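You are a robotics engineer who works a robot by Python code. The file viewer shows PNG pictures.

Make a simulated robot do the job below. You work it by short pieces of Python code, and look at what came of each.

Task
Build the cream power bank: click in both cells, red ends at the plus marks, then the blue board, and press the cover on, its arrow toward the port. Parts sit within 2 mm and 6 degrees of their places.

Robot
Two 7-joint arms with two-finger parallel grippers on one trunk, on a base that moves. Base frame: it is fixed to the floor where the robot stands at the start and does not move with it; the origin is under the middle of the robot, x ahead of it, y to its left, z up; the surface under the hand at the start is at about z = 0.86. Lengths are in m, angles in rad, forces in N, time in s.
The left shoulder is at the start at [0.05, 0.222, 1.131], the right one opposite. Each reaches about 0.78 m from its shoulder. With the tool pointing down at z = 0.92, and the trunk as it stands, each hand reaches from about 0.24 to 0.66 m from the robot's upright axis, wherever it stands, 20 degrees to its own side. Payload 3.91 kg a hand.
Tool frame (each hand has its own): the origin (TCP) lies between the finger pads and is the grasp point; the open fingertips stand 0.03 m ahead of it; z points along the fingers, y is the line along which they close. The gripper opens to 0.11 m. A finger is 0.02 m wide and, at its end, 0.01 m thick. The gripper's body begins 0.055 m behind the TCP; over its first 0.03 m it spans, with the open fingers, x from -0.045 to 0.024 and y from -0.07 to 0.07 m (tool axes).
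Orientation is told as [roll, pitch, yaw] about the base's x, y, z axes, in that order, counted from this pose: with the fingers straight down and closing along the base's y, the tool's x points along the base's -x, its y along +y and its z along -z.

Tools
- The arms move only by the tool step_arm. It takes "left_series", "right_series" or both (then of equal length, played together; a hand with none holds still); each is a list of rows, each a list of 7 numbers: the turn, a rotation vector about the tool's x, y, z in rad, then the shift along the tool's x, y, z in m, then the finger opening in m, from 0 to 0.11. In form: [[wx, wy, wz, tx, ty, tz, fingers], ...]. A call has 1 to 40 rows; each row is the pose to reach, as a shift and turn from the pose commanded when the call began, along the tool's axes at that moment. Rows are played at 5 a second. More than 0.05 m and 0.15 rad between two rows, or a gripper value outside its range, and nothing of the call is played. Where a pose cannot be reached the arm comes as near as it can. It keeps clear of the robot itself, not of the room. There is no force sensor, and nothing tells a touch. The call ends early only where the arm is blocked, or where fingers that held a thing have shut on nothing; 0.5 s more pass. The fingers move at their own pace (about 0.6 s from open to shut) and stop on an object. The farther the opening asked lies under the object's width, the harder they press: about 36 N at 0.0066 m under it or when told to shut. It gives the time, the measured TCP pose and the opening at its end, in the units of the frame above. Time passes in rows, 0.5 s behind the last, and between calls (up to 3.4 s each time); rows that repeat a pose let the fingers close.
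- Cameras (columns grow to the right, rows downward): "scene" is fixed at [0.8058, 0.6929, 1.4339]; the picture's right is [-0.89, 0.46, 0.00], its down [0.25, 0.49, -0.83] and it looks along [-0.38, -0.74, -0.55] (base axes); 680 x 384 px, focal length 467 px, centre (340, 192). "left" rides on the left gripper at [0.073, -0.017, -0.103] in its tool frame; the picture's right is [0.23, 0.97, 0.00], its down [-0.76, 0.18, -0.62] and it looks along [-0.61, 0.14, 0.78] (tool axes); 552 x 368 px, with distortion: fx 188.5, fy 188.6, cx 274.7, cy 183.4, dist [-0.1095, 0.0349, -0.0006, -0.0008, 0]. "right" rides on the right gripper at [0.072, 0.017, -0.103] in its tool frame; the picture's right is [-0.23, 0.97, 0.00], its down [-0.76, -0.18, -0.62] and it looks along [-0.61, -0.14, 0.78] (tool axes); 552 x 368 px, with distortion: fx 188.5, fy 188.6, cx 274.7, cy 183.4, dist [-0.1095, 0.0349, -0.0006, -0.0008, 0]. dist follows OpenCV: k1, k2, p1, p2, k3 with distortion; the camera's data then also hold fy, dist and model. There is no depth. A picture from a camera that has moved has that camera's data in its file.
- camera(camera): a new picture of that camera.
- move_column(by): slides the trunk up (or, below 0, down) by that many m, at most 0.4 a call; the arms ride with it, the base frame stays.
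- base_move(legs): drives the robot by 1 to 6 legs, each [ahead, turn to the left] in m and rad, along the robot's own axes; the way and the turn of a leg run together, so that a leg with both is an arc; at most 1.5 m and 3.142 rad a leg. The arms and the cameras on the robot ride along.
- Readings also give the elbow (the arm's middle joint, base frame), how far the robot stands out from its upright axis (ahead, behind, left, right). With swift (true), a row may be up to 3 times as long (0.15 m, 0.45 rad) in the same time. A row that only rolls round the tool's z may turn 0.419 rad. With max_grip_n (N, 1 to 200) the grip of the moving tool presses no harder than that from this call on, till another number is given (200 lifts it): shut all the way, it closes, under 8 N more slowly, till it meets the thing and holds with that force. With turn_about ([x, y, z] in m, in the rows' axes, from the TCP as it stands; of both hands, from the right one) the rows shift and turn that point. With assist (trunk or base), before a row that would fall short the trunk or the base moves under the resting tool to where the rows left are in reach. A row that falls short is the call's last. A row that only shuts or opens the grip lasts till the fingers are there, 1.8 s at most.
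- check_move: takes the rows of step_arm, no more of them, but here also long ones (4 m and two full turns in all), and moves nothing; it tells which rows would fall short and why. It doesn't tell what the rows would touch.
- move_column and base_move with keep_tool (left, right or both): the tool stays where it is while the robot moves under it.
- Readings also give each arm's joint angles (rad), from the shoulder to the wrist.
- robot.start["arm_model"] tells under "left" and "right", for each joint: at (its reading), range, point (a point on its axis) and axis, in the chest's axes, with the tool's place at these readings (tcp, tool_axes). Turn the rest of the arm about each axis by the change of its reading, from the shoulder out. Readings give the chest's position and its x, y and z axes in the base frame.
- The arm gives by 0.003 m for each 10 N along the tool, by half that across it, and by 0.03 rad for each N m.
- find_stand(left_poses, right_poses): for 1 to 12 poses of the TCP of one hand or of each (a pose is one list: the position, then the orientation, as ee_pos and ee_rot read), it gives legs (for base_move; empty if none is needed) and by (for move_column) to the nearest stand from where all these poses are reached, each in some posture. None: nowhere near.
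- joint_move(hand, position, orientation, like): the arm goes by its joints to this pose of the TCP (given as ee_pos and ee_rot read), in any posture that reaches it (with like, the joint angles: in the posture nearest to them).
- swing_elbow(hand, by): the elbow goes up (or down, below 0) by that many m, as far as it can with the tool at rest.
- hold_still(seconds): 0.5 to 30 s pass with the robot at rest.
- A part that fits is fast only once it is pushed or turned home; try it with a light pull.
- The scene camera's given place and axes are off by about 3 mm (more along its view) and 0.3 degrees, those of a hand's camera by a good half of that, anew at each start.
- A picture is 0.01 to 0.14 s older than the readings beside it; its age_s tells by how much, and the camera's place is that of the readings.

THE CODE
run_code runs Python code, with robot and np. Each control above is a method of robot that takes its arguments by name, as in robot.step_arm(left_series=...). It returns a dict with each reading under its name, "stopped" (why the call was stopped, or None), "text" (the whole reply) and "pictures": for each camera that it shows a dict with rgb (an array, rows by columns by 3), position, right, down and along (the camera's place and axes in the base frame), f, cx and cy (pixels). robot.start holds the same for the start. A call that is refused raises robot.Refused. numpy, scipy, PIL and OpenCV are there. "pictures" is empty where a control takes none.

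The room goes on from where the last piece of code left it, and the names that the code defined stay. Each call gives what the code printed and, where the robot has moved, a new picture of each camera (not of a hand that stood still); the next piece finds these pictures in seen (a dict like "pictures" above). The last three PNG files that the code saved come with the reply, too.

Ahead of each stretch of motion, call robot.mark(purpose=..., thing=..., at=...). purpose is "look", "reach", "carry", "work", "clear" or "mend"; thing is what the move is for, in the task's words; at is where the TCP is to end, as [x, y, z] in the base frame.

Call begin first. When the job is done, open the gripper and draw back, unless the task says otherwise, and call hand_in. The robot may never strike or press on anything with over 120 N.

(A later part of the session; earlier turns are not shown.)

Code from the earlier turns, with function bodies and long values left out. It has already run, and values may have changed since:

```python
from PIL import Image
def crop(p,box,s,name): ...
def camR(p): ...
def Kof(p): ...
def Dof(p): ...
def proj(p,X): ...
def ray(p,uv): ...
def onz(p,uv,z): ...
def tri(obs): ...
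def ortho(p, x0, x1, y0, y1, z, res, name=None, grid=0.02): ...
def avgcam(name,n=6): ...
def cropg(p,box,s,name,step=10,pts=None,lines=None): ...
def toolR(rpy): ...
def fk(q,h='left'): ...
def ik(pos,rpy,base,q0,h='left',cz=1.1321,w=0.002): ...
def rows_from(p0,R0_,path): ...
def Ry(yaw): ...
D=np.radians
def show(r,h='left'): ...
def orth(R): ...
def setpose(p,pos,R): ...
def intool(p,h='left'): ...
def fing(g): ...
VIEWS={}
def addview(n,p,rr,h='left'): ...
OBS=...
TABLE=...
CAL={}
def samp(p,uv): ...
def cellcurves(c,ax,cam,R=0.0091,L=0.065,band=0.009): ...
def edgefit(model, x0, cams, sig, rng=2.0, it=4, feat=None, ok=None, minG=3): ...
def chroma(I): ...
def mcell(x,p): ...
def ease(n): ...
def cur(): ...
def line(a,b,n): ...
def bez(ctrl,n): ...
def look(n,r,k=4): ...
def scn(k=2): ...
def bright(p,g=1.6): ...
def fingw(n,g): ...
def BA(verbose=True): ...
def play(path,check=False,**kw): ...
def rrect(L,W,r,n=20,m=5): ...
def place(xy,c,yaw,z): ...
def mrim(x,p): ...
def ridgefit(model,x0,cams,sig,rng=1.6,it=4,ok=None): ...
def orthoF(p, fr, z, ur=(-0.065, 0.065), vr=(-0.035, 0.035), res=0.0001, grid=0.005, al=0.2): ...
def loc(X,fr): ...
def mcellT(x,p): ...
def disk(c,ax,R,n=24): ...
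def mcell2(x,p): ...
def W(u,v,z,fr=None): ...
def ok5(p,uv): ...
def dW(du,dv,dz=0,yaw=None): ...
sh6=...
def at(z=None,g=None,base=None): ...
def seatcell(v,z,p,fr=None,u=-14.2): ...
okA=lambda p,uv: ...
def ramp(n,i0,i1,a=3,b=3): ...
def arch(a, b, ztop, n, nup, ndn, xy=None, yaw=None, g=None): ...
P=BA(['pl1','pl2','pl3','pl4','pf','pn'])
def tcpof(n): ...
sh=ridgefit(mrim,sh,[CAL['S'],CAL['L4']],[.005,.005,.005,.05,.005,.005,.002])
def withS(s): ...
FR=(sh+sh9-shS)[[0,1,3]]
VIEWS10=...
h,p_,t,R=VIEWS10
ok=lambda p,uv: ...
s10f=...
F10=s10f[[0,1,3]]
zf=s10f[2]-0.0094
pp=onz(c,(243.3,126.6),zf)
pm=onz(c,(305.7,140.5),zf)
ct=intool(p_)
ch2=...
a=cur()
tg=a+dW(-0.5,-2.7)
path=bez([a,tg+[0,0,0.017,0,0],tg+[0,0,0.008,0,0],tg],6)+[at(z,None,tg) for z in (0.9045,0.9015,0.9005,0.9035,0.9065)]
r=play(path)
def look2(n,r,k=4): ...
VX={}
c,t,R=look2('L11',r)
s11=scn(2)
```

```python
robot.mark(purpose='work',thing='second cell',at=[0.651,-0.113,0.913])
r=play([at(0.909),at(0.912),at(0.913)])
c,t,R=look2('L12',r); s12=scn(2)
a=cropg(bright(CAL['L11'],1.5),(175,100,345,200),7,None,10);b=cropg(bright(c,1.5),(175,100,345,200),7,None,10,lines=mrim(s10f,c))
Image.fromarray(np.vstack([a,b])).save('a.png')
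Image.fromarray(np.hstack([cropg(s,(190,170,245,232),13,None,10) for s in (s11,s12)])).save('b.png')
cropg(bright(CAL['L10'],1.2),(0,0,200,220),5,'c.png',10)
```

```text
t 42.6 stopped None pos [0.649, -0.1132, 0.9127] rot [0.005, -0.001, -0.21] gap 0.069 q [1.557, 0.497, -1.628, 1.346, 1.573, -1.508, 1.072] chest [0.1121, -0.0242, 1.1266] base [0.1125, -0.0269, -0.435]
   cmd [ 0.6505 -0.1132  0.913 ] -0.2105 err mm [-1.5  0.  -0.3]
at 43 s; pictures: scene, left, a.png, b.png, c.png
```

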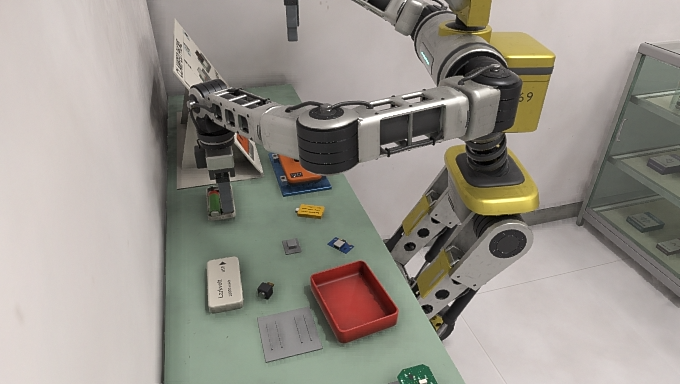

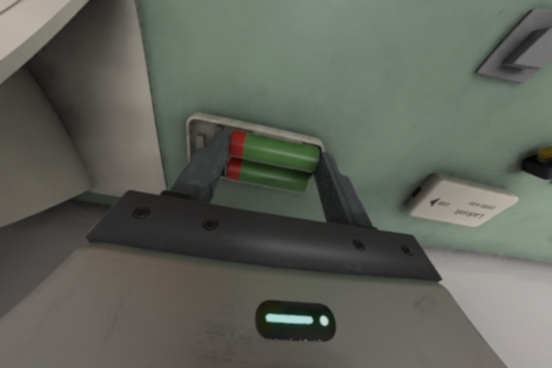

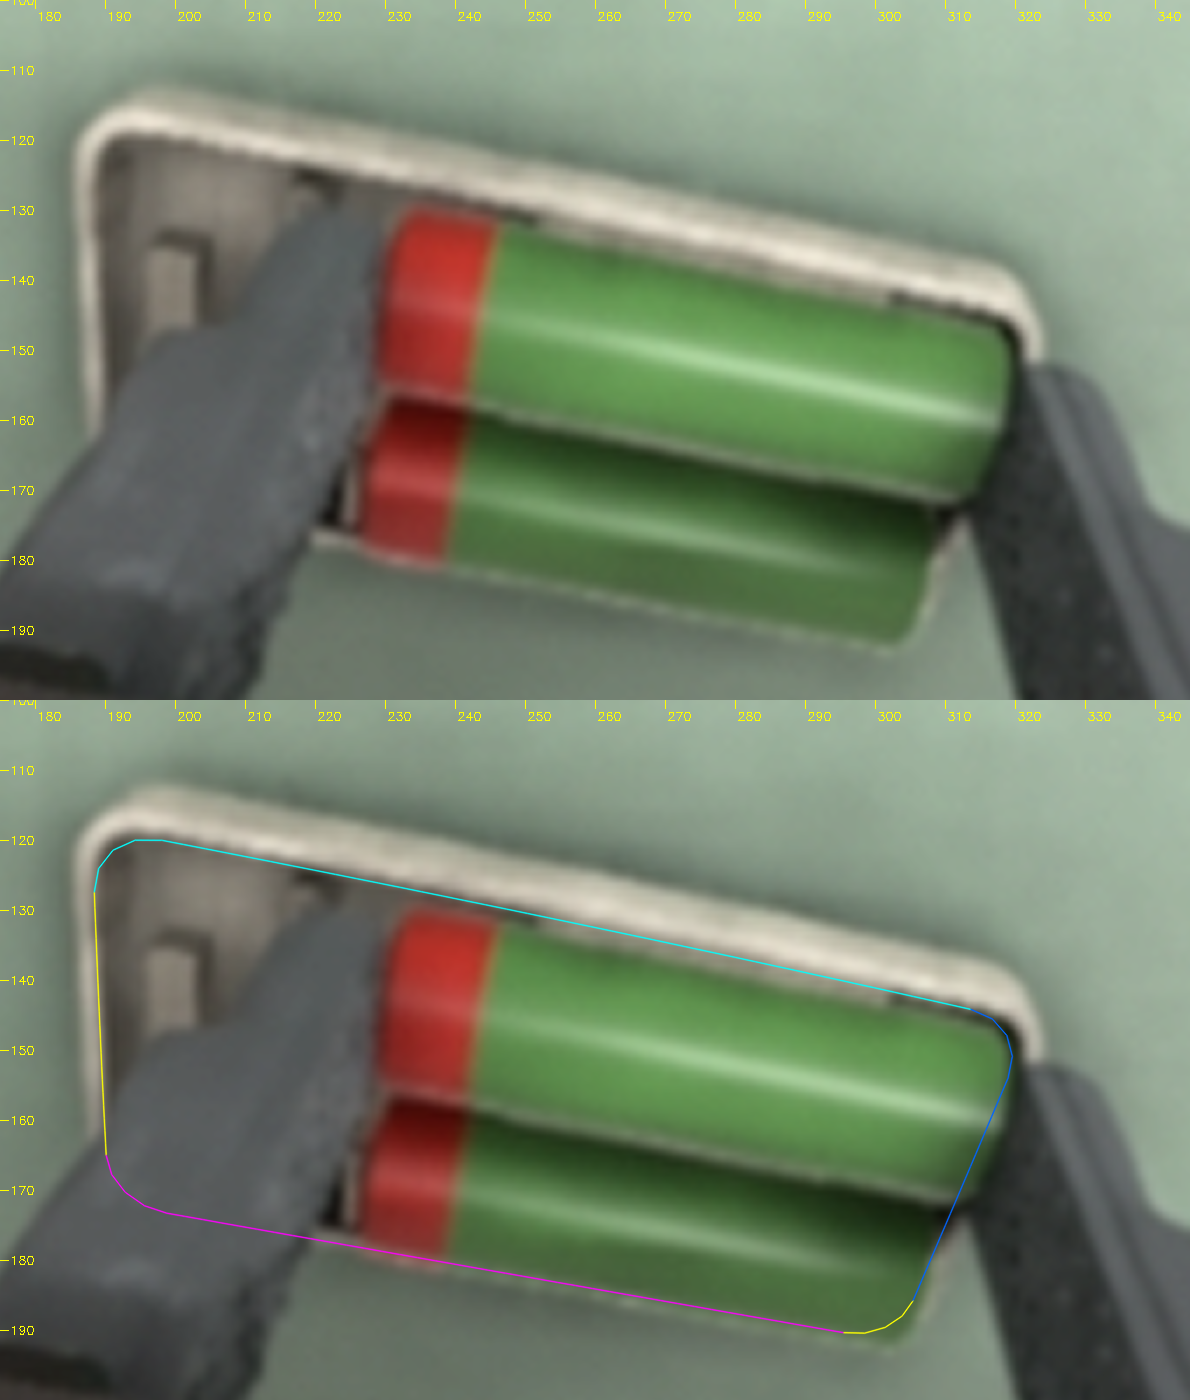

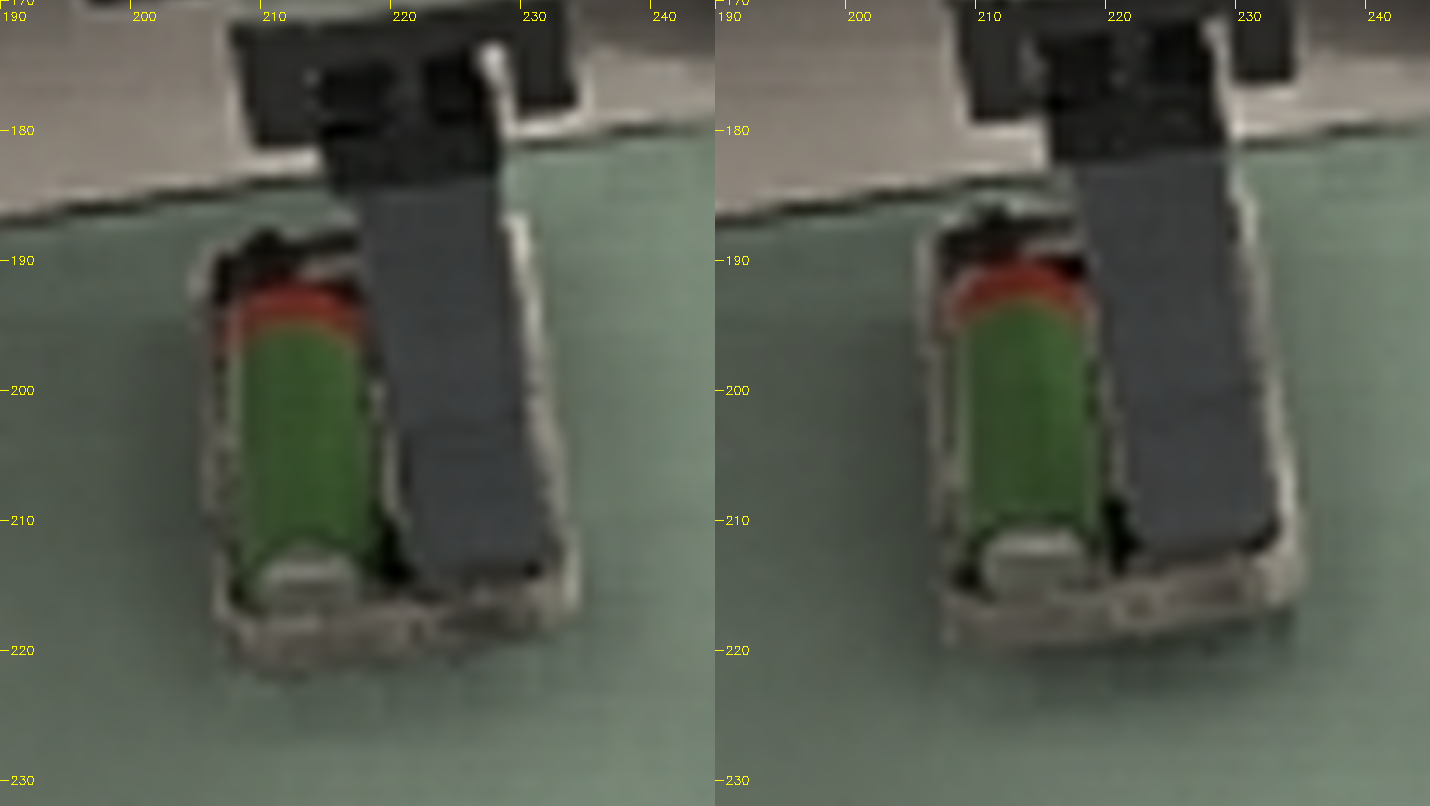

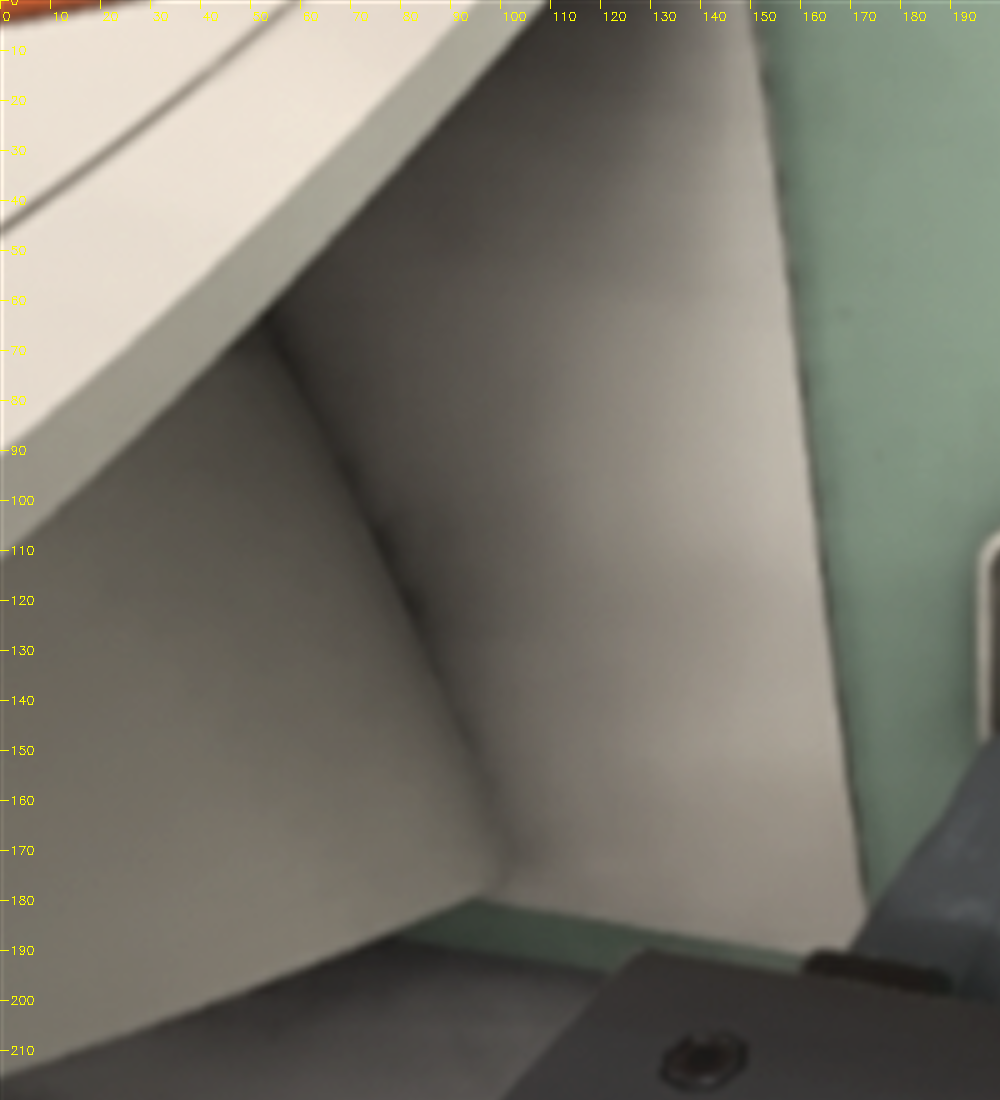

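```python
a=cur(); b=a+dW(-22,0); b[2]=0.9072
robot.mark(purpose='carry',thing='power bank shell',at=[float(v) for v in b[:3]])
r=play(bez([a,at(0.914,None,b),at(0.912,None,b),b],6)+[at(None,0.08,b)])
B=np.array([P[k] for k in ('b1','b2','b3','b4')]); bc=B.mean(0); d=(B[2]+B[3]-B[0]-B[1])/2; e=(B[1]+B[2]-B[0]-B[3])/2
byaw=np.arctan2(e[1],e[0])-np.pi/2; print(bc,np.linalg.norm(d),np.linalg.norm(e),np.degrees([byaw,np.arctan2(d[1],d[0])]))
tg=np.array([bc[0]+0.001,bc[1],0.915,byaw,0.03])
robot.mark(purpose='reach',thing='blue board',at=[float(tg[0]),float(tg[1]),0.895])
r=play(arch(cur(),tg,0.955,17,5,6,xy=(3,16),g=(6,9)))
c=look('L13',r,8); s13=scn(4)
cropg(bright(c,1.5),(225,95,335,185),13,'a.png',10,pts=B)
cropg(s13,(195,175,245,237),16,'b.png',10)
```

```text
t 44.3 stopped None pos [0.655, -0.0921, 0.9079] rot [0.003, -0.001, -0.21] gap 0.0803 q [1.545, 0.562, -1.627, 1.388, 1.56, -1.499, 1.051] chest [0.112, -0.0242, 1.1266] base [0.1125, -0.0269, -0.435]
   cmd [ 0.6551 -0.0917  0.9072] -0.2105 err mm [-0.1 -0.4  0.7]
[0.4958 0.0962 0.8627] 0.026470389697334836 0.04332557176800445 [25.2155 25.1361]
t 48.0 stopped None pos [0.4972, 0.0943, 0.9144] rot [-0.001, -0.002, 0.442] gap 0.031 q [1.559, 1.342, -1.648, 2.382, 1.501, -1.511, 1.915] chest [0.1119, -0.0247, 1.1261] base [0.1125, -0.0269, -0.435]
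   cmd [0.4968 0.0962 0.915 ] 0.4401 err mm [ 0.4 -1.9 -0.6]
at 48 s; pictures: scene, left, a.png, b.png
```

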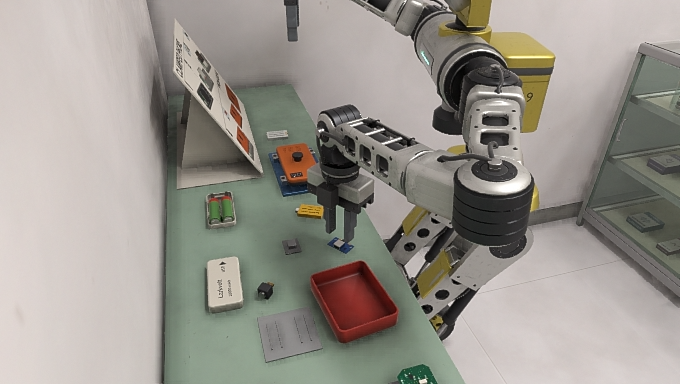

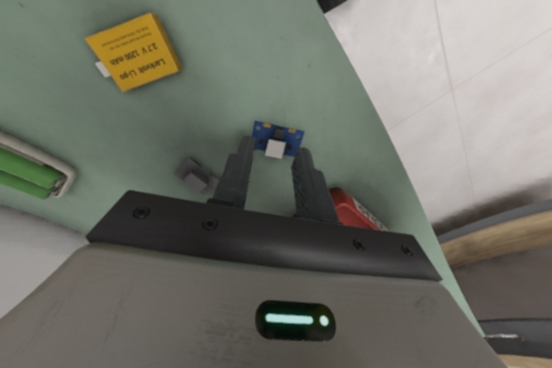

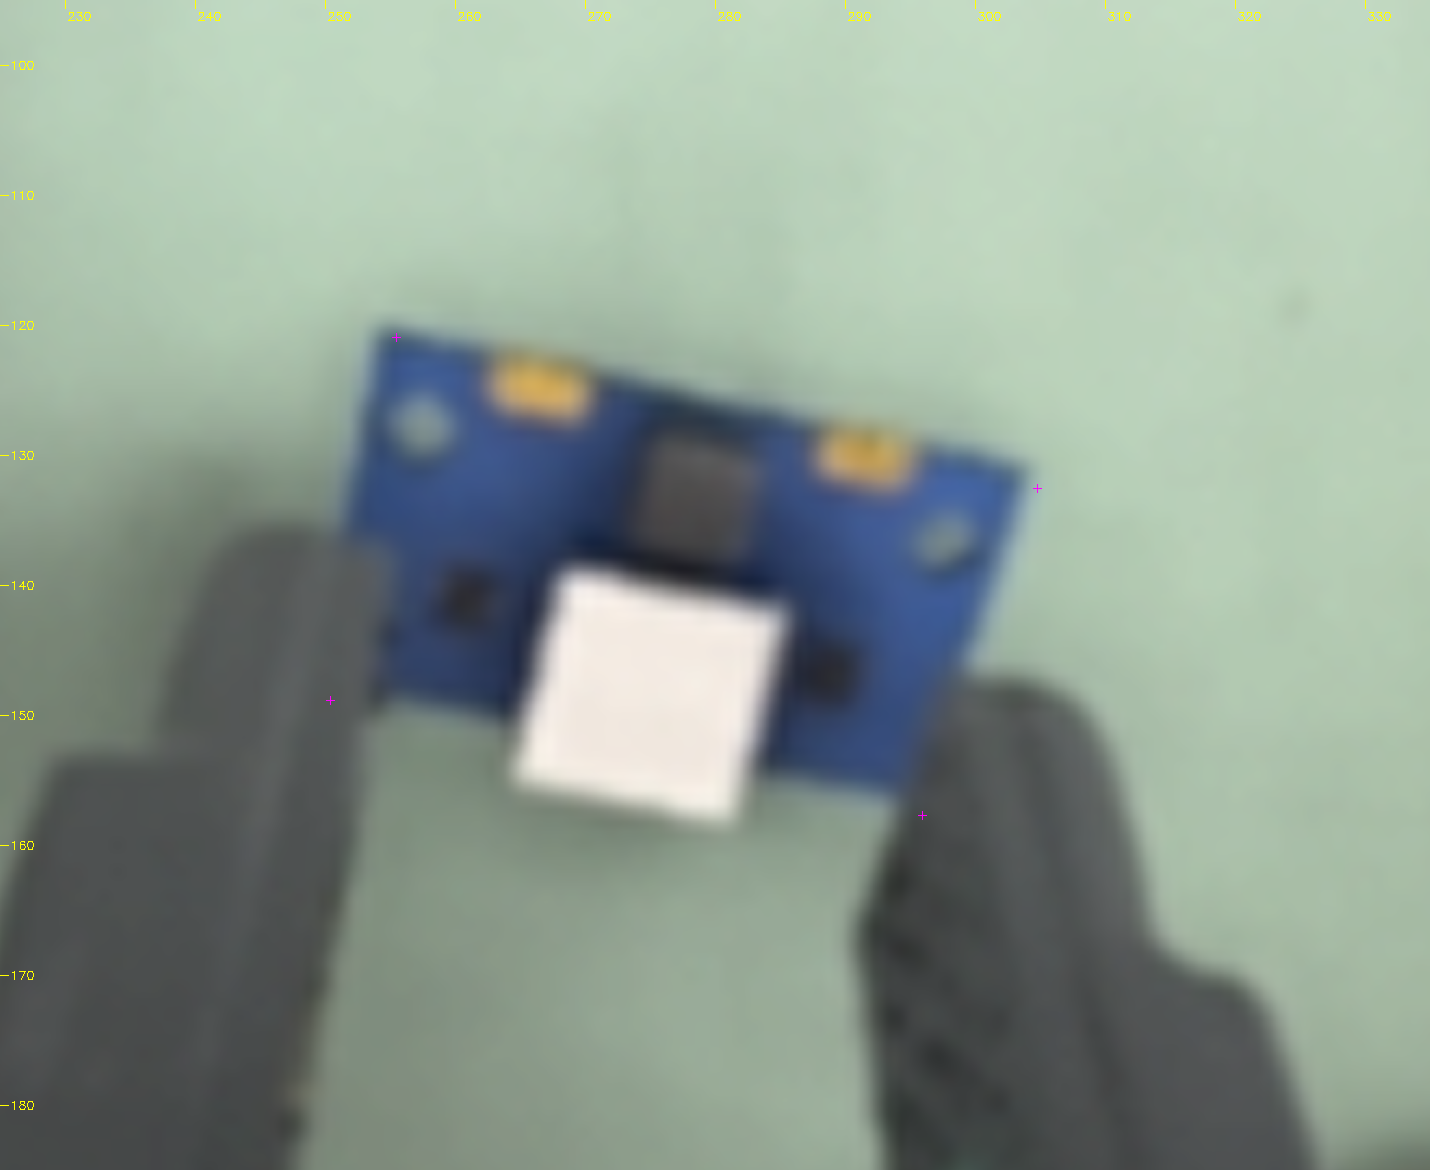

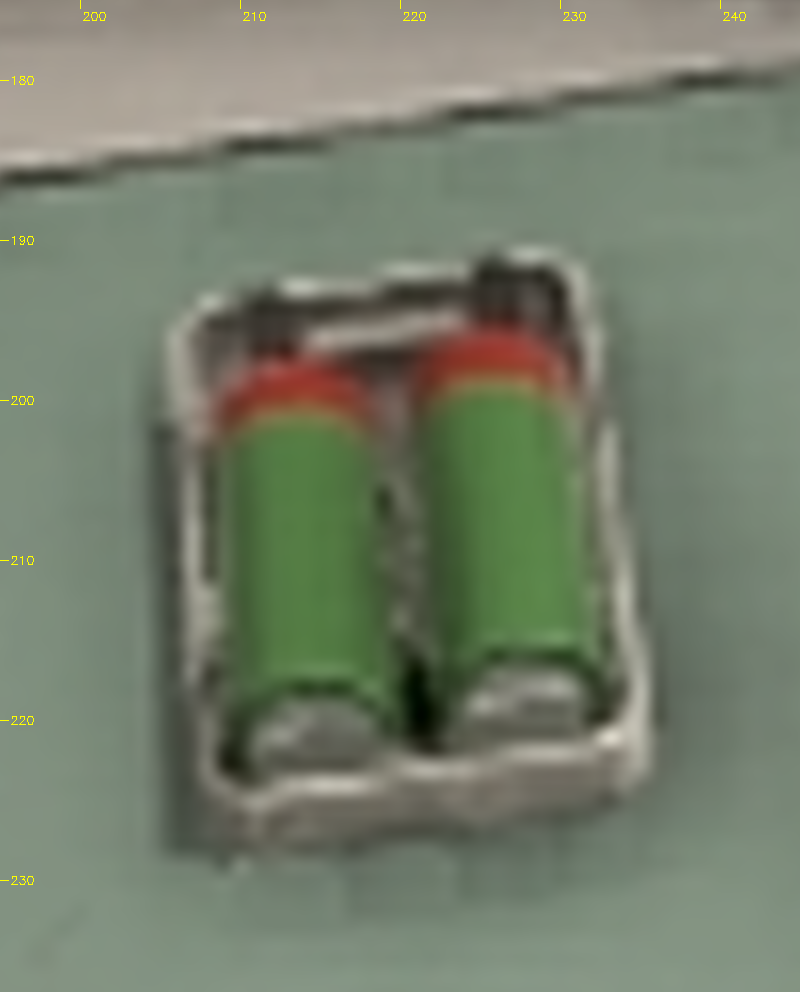

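```python
OBS['b1']['L13']=(253.9,119.9);OBS['b2']['L13']=(304.3,131.0)
OBS['h1']={'L13':(257.4,127.8),'L1':(303.2,110.4),'S':(335.0,239.1)}
OBS['h2']={'L13':(297.5,136.5),'L1':(319.6,99.3),'S':(350.2,247.0)}
OBS['u1']={'L13':(268,138.1),'L1':(309.4,111.2),'S':(338.2,239.3)}
OBS['u2']={'L13':(286,141.7),'L1':(316.2,105.6),'S':(344.8,242.1)}
OBS['u3']={'L13':(281.4,158.7),'L1':(320.7,112.4),'S':(339.4,246.8)}
OBS['u4']={'L13':(264.2,155.3),'L1':(314.2,117.5),'S':(332.9,243.6)}
TABLE.update(h1=0.001,h2=0.001)
P=BA(['b1','b2','b3','b4','h1','h2','u1','u2','u3','u4'])
c=CAL['L13']
B=np.array([P[k] for k in ('b1','b2','b3','b4')]); bc=B.mean(0); e=(B[1]+B[2]-B[0]-B[3])/2+P['h2']-P['h1']
FB=np.array([bc[0],bc[1],np.arctan2(e[1],e[0])-np.pi/2]);print(FB,np.degrees(FB[2]))
for k in ['b1','b2','b3','b4','h1','h2','u1','u2','u3','u4']: print(k,loc(P[k],FB))
t,R=tcpof('L13');print('tcp',loc(t,FB),np.degrees(np.arctan2(-R[1,0],-R[0,0])))
Image.fromarray(np.hstack([orthoF(bright(c,1.5),FB,z,(-.025,.025),(-.03,.03),0.00007) for z in (bc[2],P['u1'][2])])).save('a.png')
F4=sh[[0,1,3]]
s7f=ridgefit(mrim,sh6,[CAL['L7']],[.003,.003,.003,.02,1e-5,1e-4,1e-4],rng=2.5,ok=okA)
rows=[]
for dz in (0,-0.004):
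    rows.append(np.hstack([orthoF(bright(CAL[n],1.5),f[[0,1,3]],f[2]+dz,(.015,.06),(-.03,.03),0.0001) for n,f in (('L4',sh),('L7',s7f),('L10',s10f),('S',sh))]))
Image.fromarray(np.vstack(rows)).save('b.png')
```

```text
cost 39.82841998971928 121
left [-0.0008  0.0005  0.0011 -0.0001 -0.0012  0.0001] [0.0004 0.0003 0.0006 0.0017 0.0019 0.0014]
right [ 0.0006  0.0002 -0.0009  0.0008  0.001   0.0008]
scene [ 0.0022 -0.0013 -0.0037  0.0037  0.0039 -0.0023]
table,gap,w [ 0.8613  0.0016 -0.0004] [0.0008 0.0002 0.0001]
L0 [ 0.4 -0.   0.3 -0.4 -1.5  0.4]; R0 [-0.1  0.   0.1 -0.3  0.4 -0.3]; L1 [-0.3 -0.1  0.   0.1  0.6  0. ]; R1 [-0.  0. -0. -0.  0.  0.]; L2 [-0.5 -0.5  0.1 -0.4  0.1  2.1]; L3 [ 0.5  0.3 -0.   0.1 -0.3 -0.2]; L4 [ 0.1 -0.5 -0.1 -0.6 -0.1  0. ]; L9 [-0.4  0.1 -0.4 -0.1  0.4 -0.1]; L13 [ 0.2  0.8  0.   0.4  0.  -0.3]; 
b1 [0.4931 0.0703 0.8628] {'S': [-0.3, -0.1], 'R0': [0.1, -0.3], 'L0': [0.0, 0.2], 'L1': [-0.2, 0.3], 'L13': [0.2, -0.1]}
b2 [0.4745 0.1099 0.8623] {'S': [0.1, -0.2], 'R0': [0.3, -0.4], 'L0': [-0.3, 0.1], 'L1': [-0.0, -0.0], 'L13': [-0.1, 0.1]}
b3 [0.4983 0.1209 0.8625] {'S': [-0.2, -0.4], 'R0': [0.1, -0.0], 'L0': [0.1, -0.1], 'L1': [0.2, 0.0]}
b4 [0.5172 0.082  0.8628] {'S': [0.1, -0.1], 'R0': [-0.0, -0.0], 'L0': [0.1, 0.1], 'L1': [-0.1, 0.1]}
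h1 [0.4972 0.0766 0.8624] {'L13': [0.1, -0.1], 'L1': [-0.0, 0.2], 'S': [0.0, 0.1]}
h2 [0.482 0.109 0.862] {'L13': [0.1, 0.1], 'L1': [-0.1, 0.0], 'S': [-0.1, -0.1]}
u1 [0.4964 0.0875 0.8699] {'L13': [-0.1, 0.1], 'L1': [0.0, -0.8], 'S': [-0.2, -0.0]}
u2 [0.4893 0.1011 0.8705] {'L13': [-0.1, 0.0], 'L1': [0.2, -0.3], 'S': [-0.0, -0.0]}
u3 [0.5043 0.1087 0.8707] {'L13': [-0.1, -0.1], 'L1': [0.4, 0.1], 'S': [0.0, -0.1]}
u4 [0.5113 0.0948 0.8705] {'L13': [0.1, 0.0], 'L1': [-0.2, -0.1], 'S': [-0.3, -0.0]}
[0.4958 0.0958 0.4423] 25.34375250372244
b1 [-13.3 -21.9 862.8]
b2 [-13.2  21.9 862.3]
b3 [ 13.1  21.7 862.5]
b4 [ 13.5 -21.6 862.8]
h1 [ -7.  -17.9 862.4]
h2 [ -6.8  17.9 862. ]
u1 [ -3.   -7.7 869.9]
u2 [ -3.6   7.6 870.5]
u3 [ 13.2   8.  870.7]
u4 [ 13.6  -7.5 870.5]
tcp [  1.2  -1.3 914.4] 25.307011142160214
n 88 med px 0.09 x [ 0.6632 -0.1272  0.8729 -1.7747  0.1098  0.0517  0.0076] -101.6847891203729
at 48 s; pictures: a.png, b.png
```

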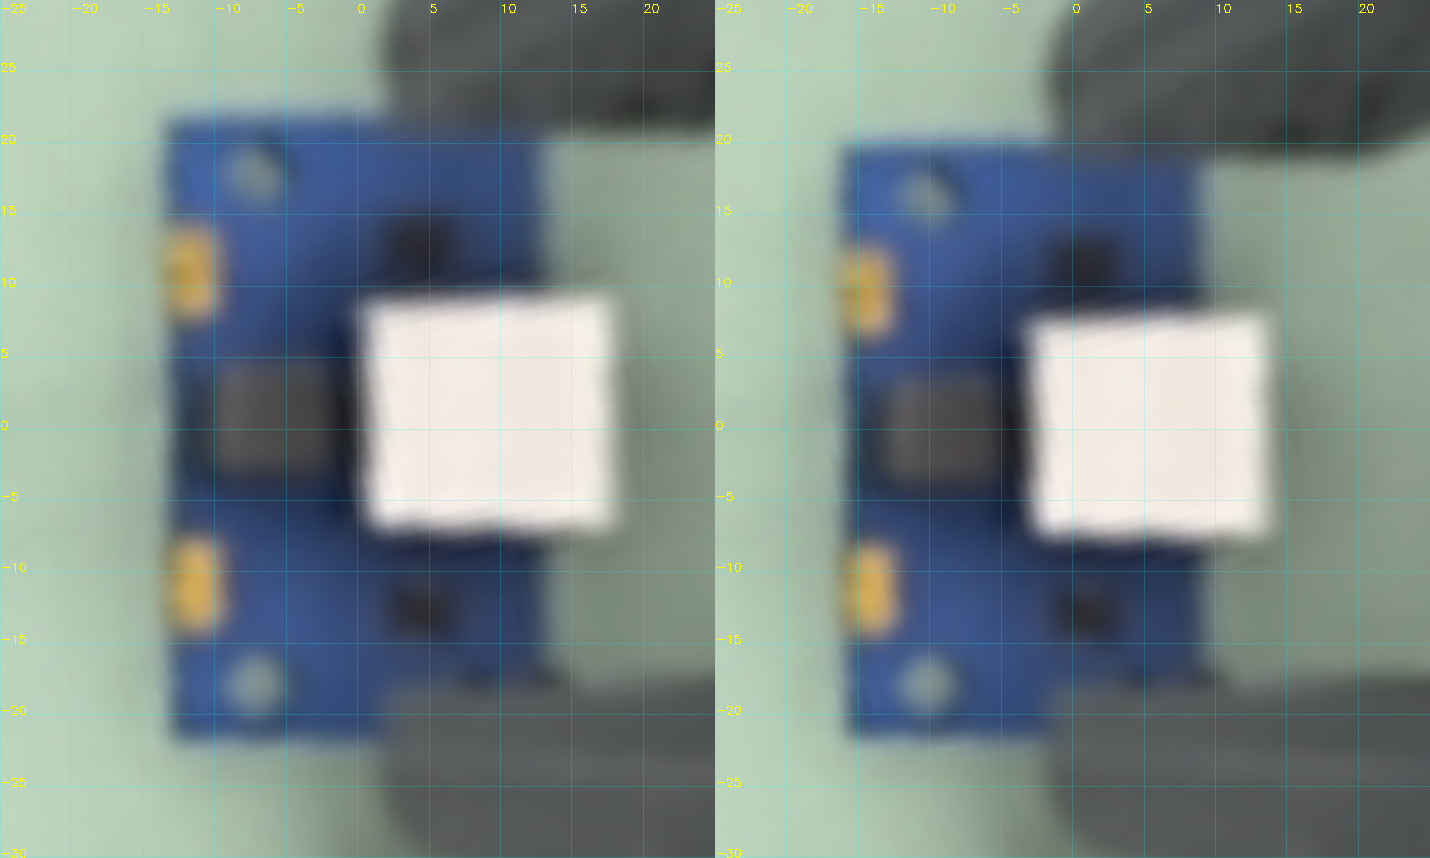

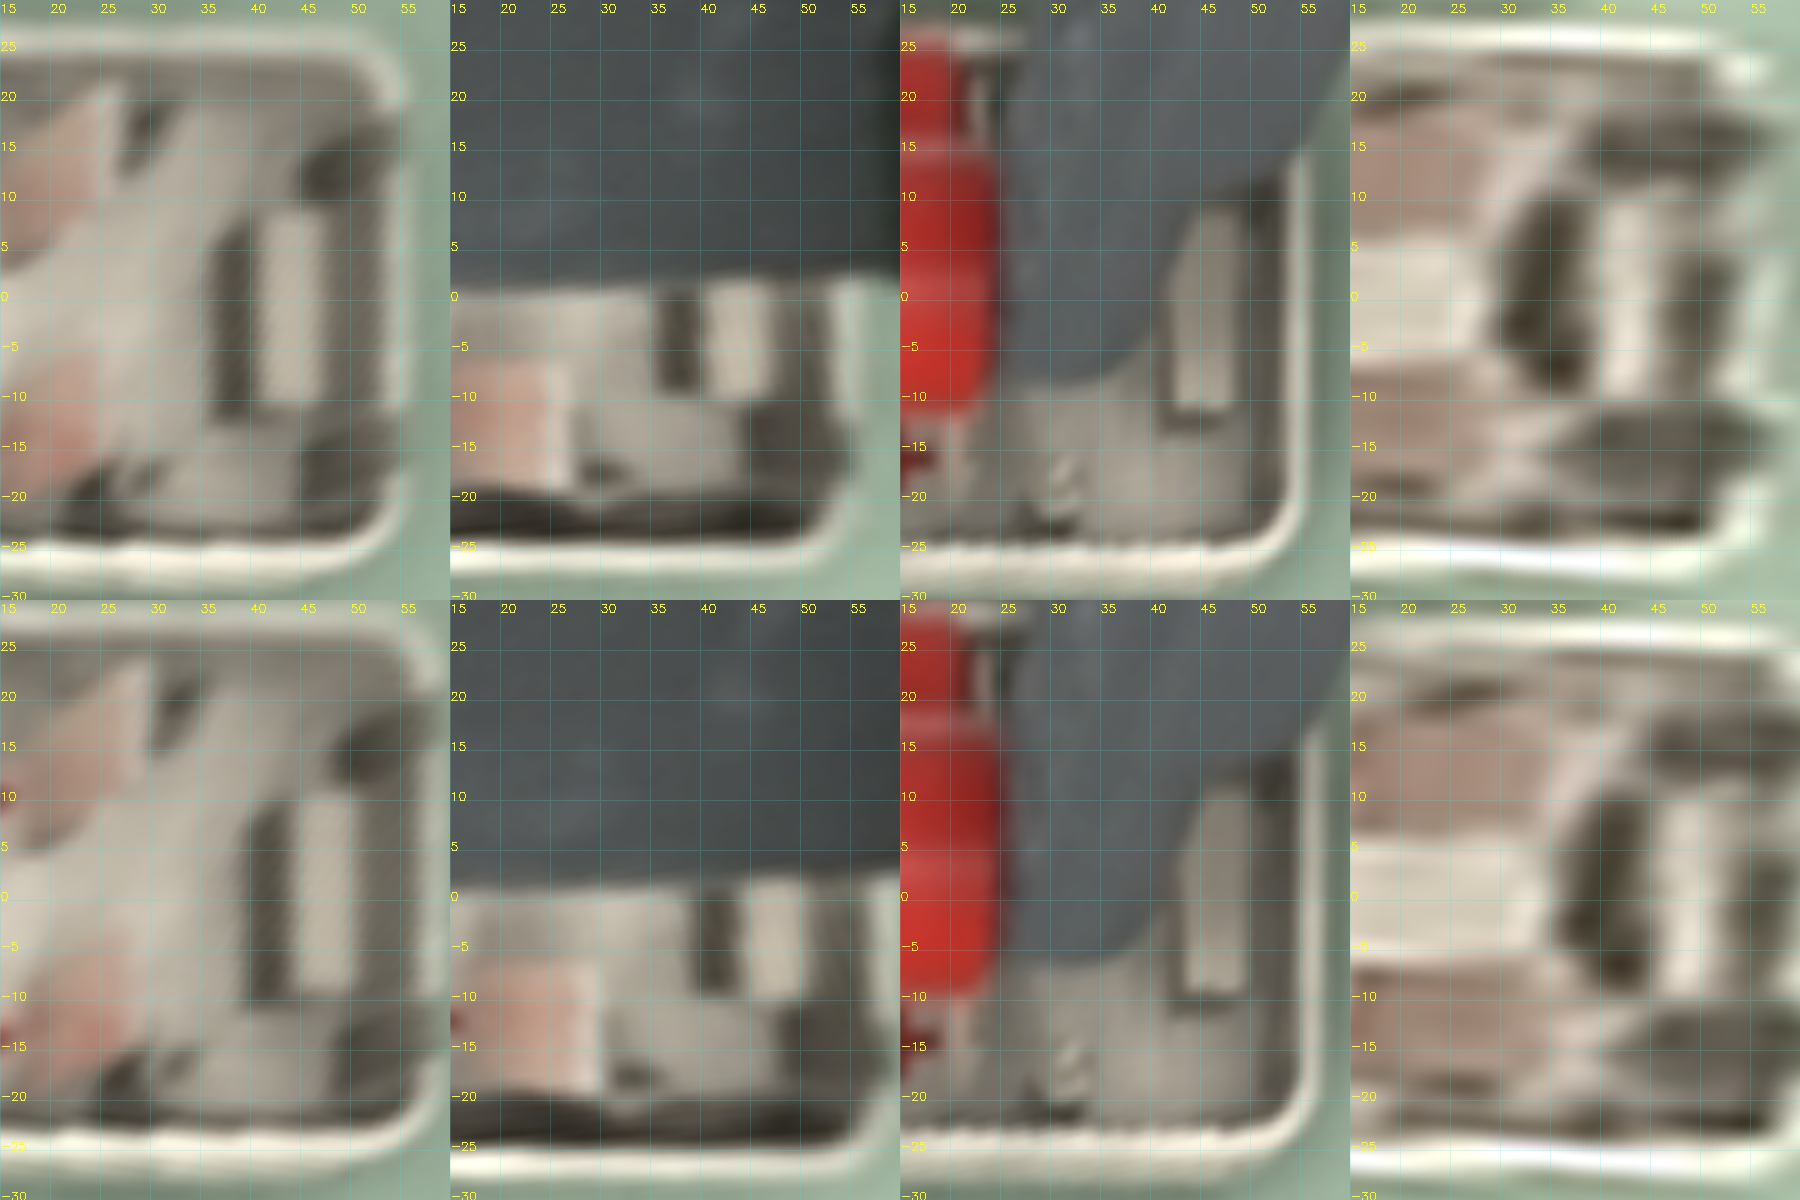

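```python
a=cur(); tg=a+dW(1.3,1.0,0,FB[2]); tg[2]=0.8955; tg[4]=0.024
robot.mark(purpose='reach',thing='blue board',at=[float(v) for v in tg[:3]])
r=play(line(a,tg,5)+[at(None,0.0,tg)],max_grip_n=22)
c,t,R=look2('L14',r,6)
print(loc(t,FB))
Image.fromarray(np.hstack([orthoF(bright(c,1.5),FB,z,(-.025,.025),(-.03,.03),0.00007) for z in (bc[2],P['u1'][2])])).save('a.png')
s14=scn(2);cropg(bright(s14,1.3),(315,215,365,262),18,'b.png',10)
sh13=ridgefit(mrim,np.r_[0.6648,-0.1093,sh[2],D(-102),sh[4:]],[withS(s13)],[.005,.005,1e-6,.05,1e-6,1e-6,1e-6])
```

```text
t 50.2 stopped None pos [0.4969, 0.0973, 0.8954] rot [-0.001, -0.002, 0.442] gap 0.0141 q [1.51, 1.347, -1.676, 2.374, 1.44, -1.466, 1.906] chest [0.1119, -0.0247, 1.1261] base [0.1125, -0.0269, -0.435]
   cmd [0.4976 0.0976 0.8955] 0.4401 err mm [-0.7 -0.3 -0.1]
[  1.7   0.9 895.4]
n 130 med px 0.2 x [ 0.666  -0.1089  0.8735 -1.7831  0.1096  0.0519  0.0077] -102.16208380194402
at 50 s; pictures: scene, left, a.png, b.png
```

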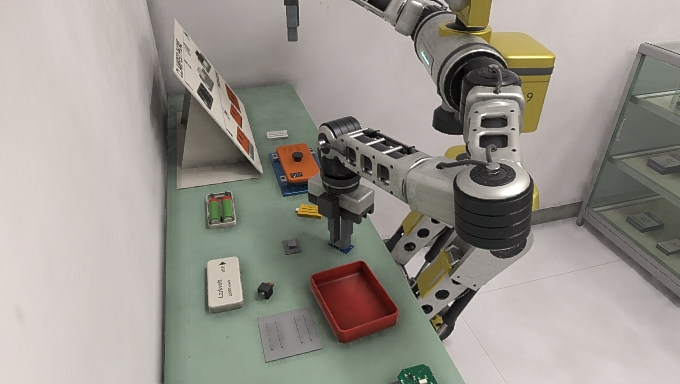

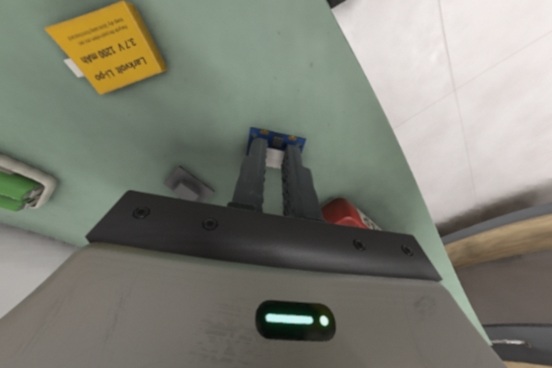

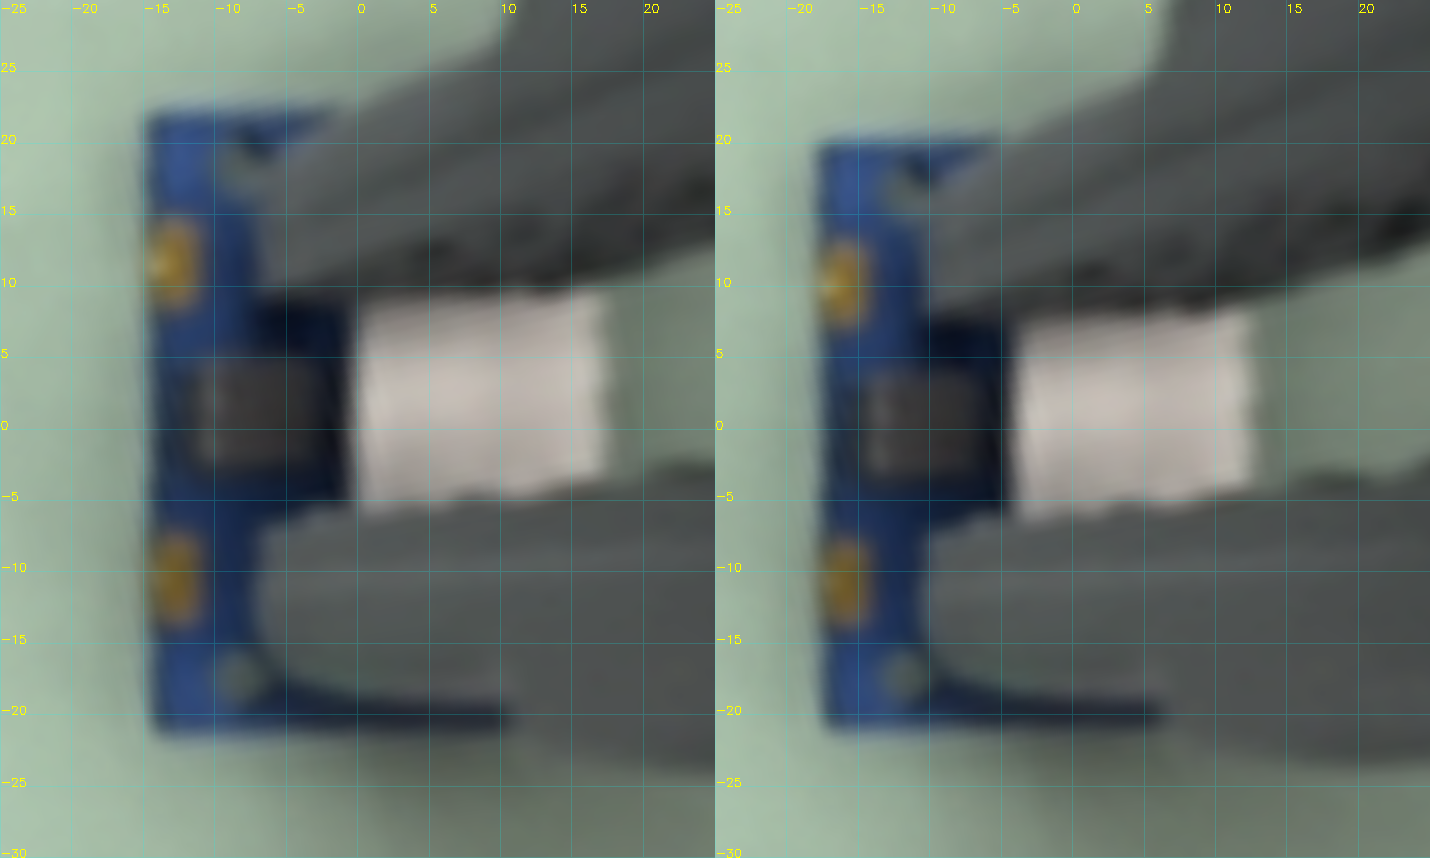

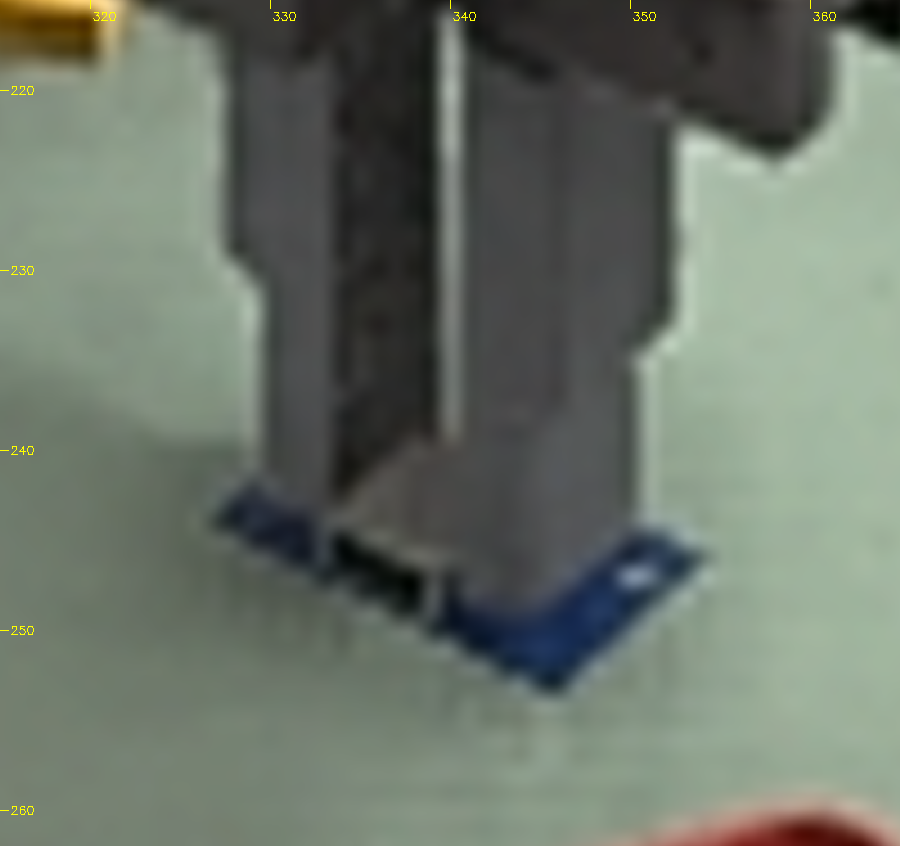

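```python
FR=sh13[[0,1,3]]
tg=np.r_[W(41.1,0,0.929)-[0.0008,0,0],FR[2],0]
robot.mark(purpose='carry',thing='blue board',at=[float(tg[0]),float(tg[1]),0.905])
r=play(arch(cur(),tg,0.945,21,5,5,xy=(2,20),yaw=(2,17)))
c,t,R=look2('L15',r,8); s15=scn(2)
cropg(bright(c,1.5),(225,20,345,180),8,'a.png',10,lines=mrim(sh13,c))
cropg(s15,(160,100,270,237),8,'b.png',10)
```

```text
Traceback (most recent call last):
  File "code37", line 5, in <module>
    r=play(arch(cur(),tg,0.945,21,5,5,xy=(2,20),yaw=(2,17)))
  File "code19", line 6, in play
    r=robot.step_arm(left_series=rows,**kw); w=path[-1]
Refused: row 5 steps farther than a row can; nothing moved
at 50 s; pictures: scene
```

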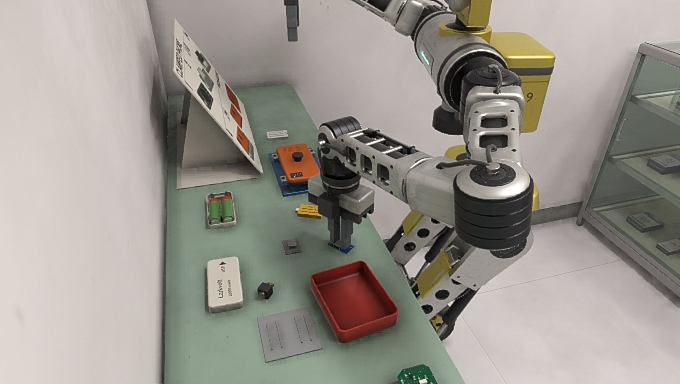

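```python
r=play(arch(cur(),tg,0.945,24,5,5,xy=(2,23),yaw=(2,20)))
c,t,R=look2('L15',r,8); s15=scn(2)
cropg(bright(c,1.5),(225,20,345,180),8,'a.png',10,lines=mrim(sh13,c))
cropg(s15,(160,100,270,237),8,'b.png',10)
```

```text
t 55.5 stopped None pos [0.6567, -0.1507, 0.9274] rot [0.002, 0.003, -1.785] gap 0.0141 q [1.595, 0.363, -1.628, 1.178, 1.607, -1.536, -0.539] chest [0.1127, -0.0234, 1.1219] base [0.1125, -0.0269, -0.435]
   cmd [ 0.6565 -0.1491  0.929 ] -1.7831 err mm [ 0.2 -1.6 -1.6]
at 55 s; pictures: scene, left, a.png, b.png
```

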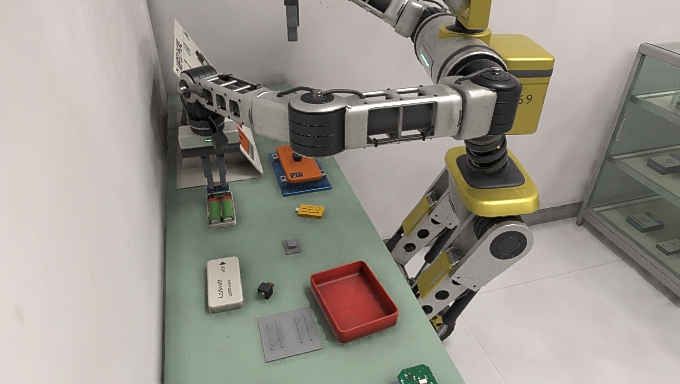

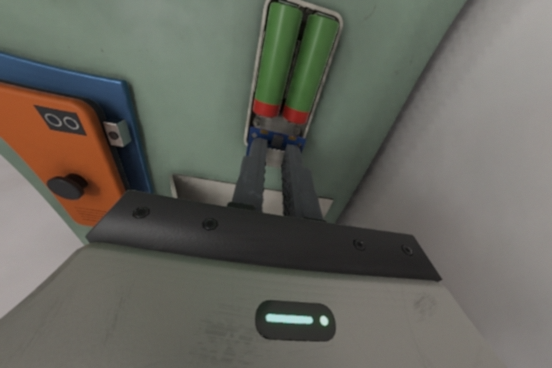

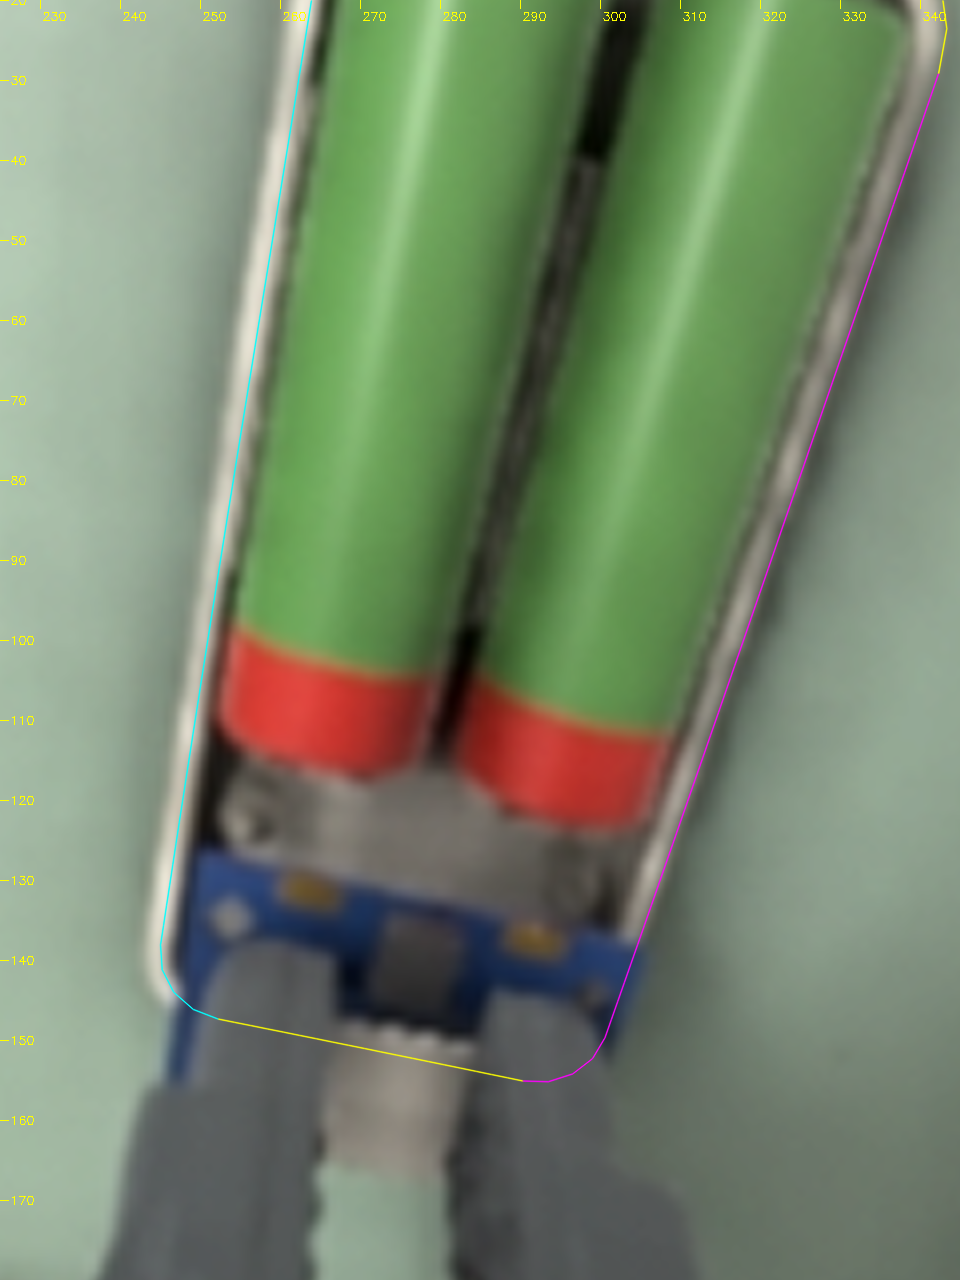

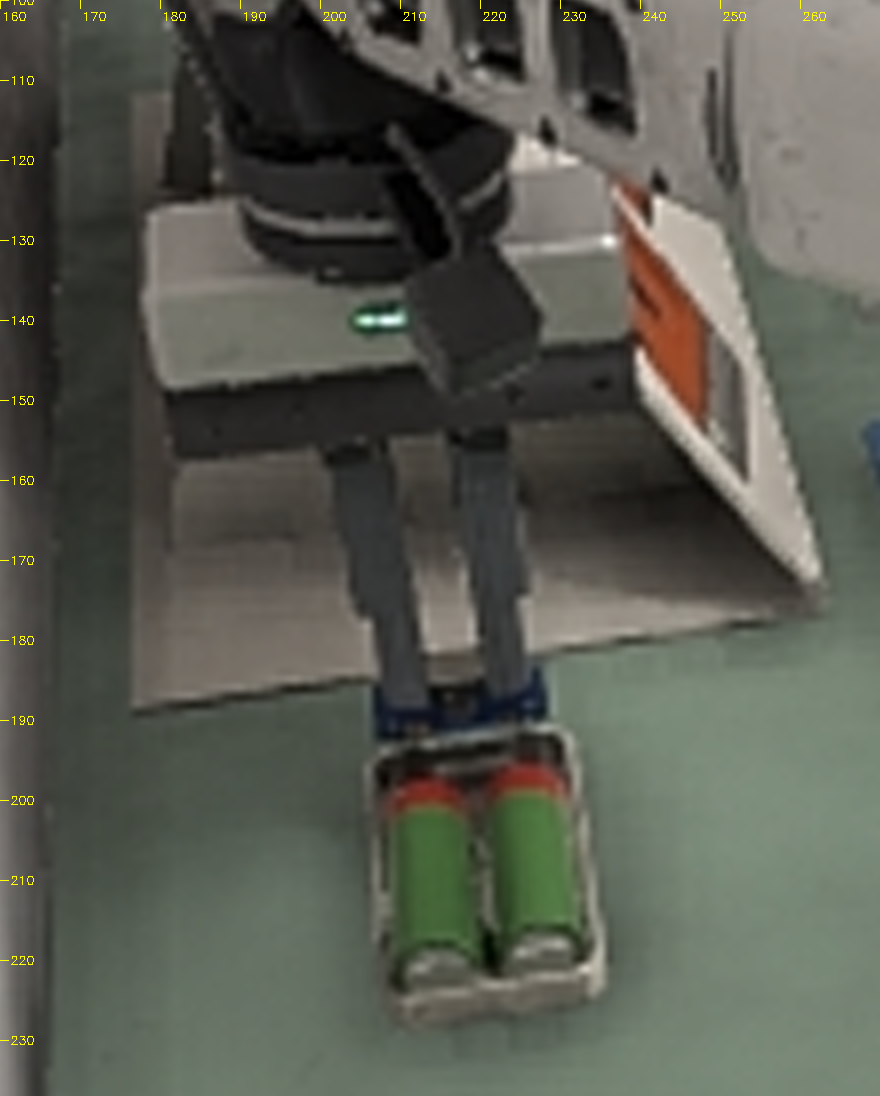

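```python
ok=lambda p,uv:(uv[:,1]<134)|((uv[:,0]<246)&(uv[:,1]<144))
s15f=ridgefit(mrim,sh13-[0.0005,0,0,0,0,0,0],[c],[.003,.003,.001,.02,3e-4,3e-4,1e-4],rng=2.5,ok=ok)
F15=s15f[[0,1,3]]; zb=t[2]-0.0328
print('tcp',loc(t,F15),'cam',loc(c['position'],F15),'hole',loc(onz(c,(253.8,134.7),zb-0.0005),F15),'corners',loc(onz(c,(250,126),zb),F15),loc(onz(c,(306.3,138.2),zb),F15))
def stretch(im,lo,hi): return np.clip((im.astype(float)-lo)*255/(hi-lo),0,255).astype(np.uint8)
Image.fromarray(np.hstack([stretch(orthoF(c,F15,z,(.01,.06),(-.03,.03),0.00007,al=0.08),20,150) for z in (s15f[2]-0.0032,zb)])).save('a.png')
Image.fromarray(orthoF(bright(c,1.4),F15,s15f[2])).save('b.png')
```

```text
n 96 med px 0.1 x [ 0.6651 -0.1097  0.8715 -1.7807  0.1096  0.0518  0.0077] -102.02771261947467
tcp [ 41.8   0.3 927.4] cam [ -30.2  -16.  1029.4] hole [ 31.7 -17.9 894.1] corners [ 25.3 -21.8 894.6] [ 25.2  22.1 894.6]
at 55 s; pictures: a.png, b.png
```

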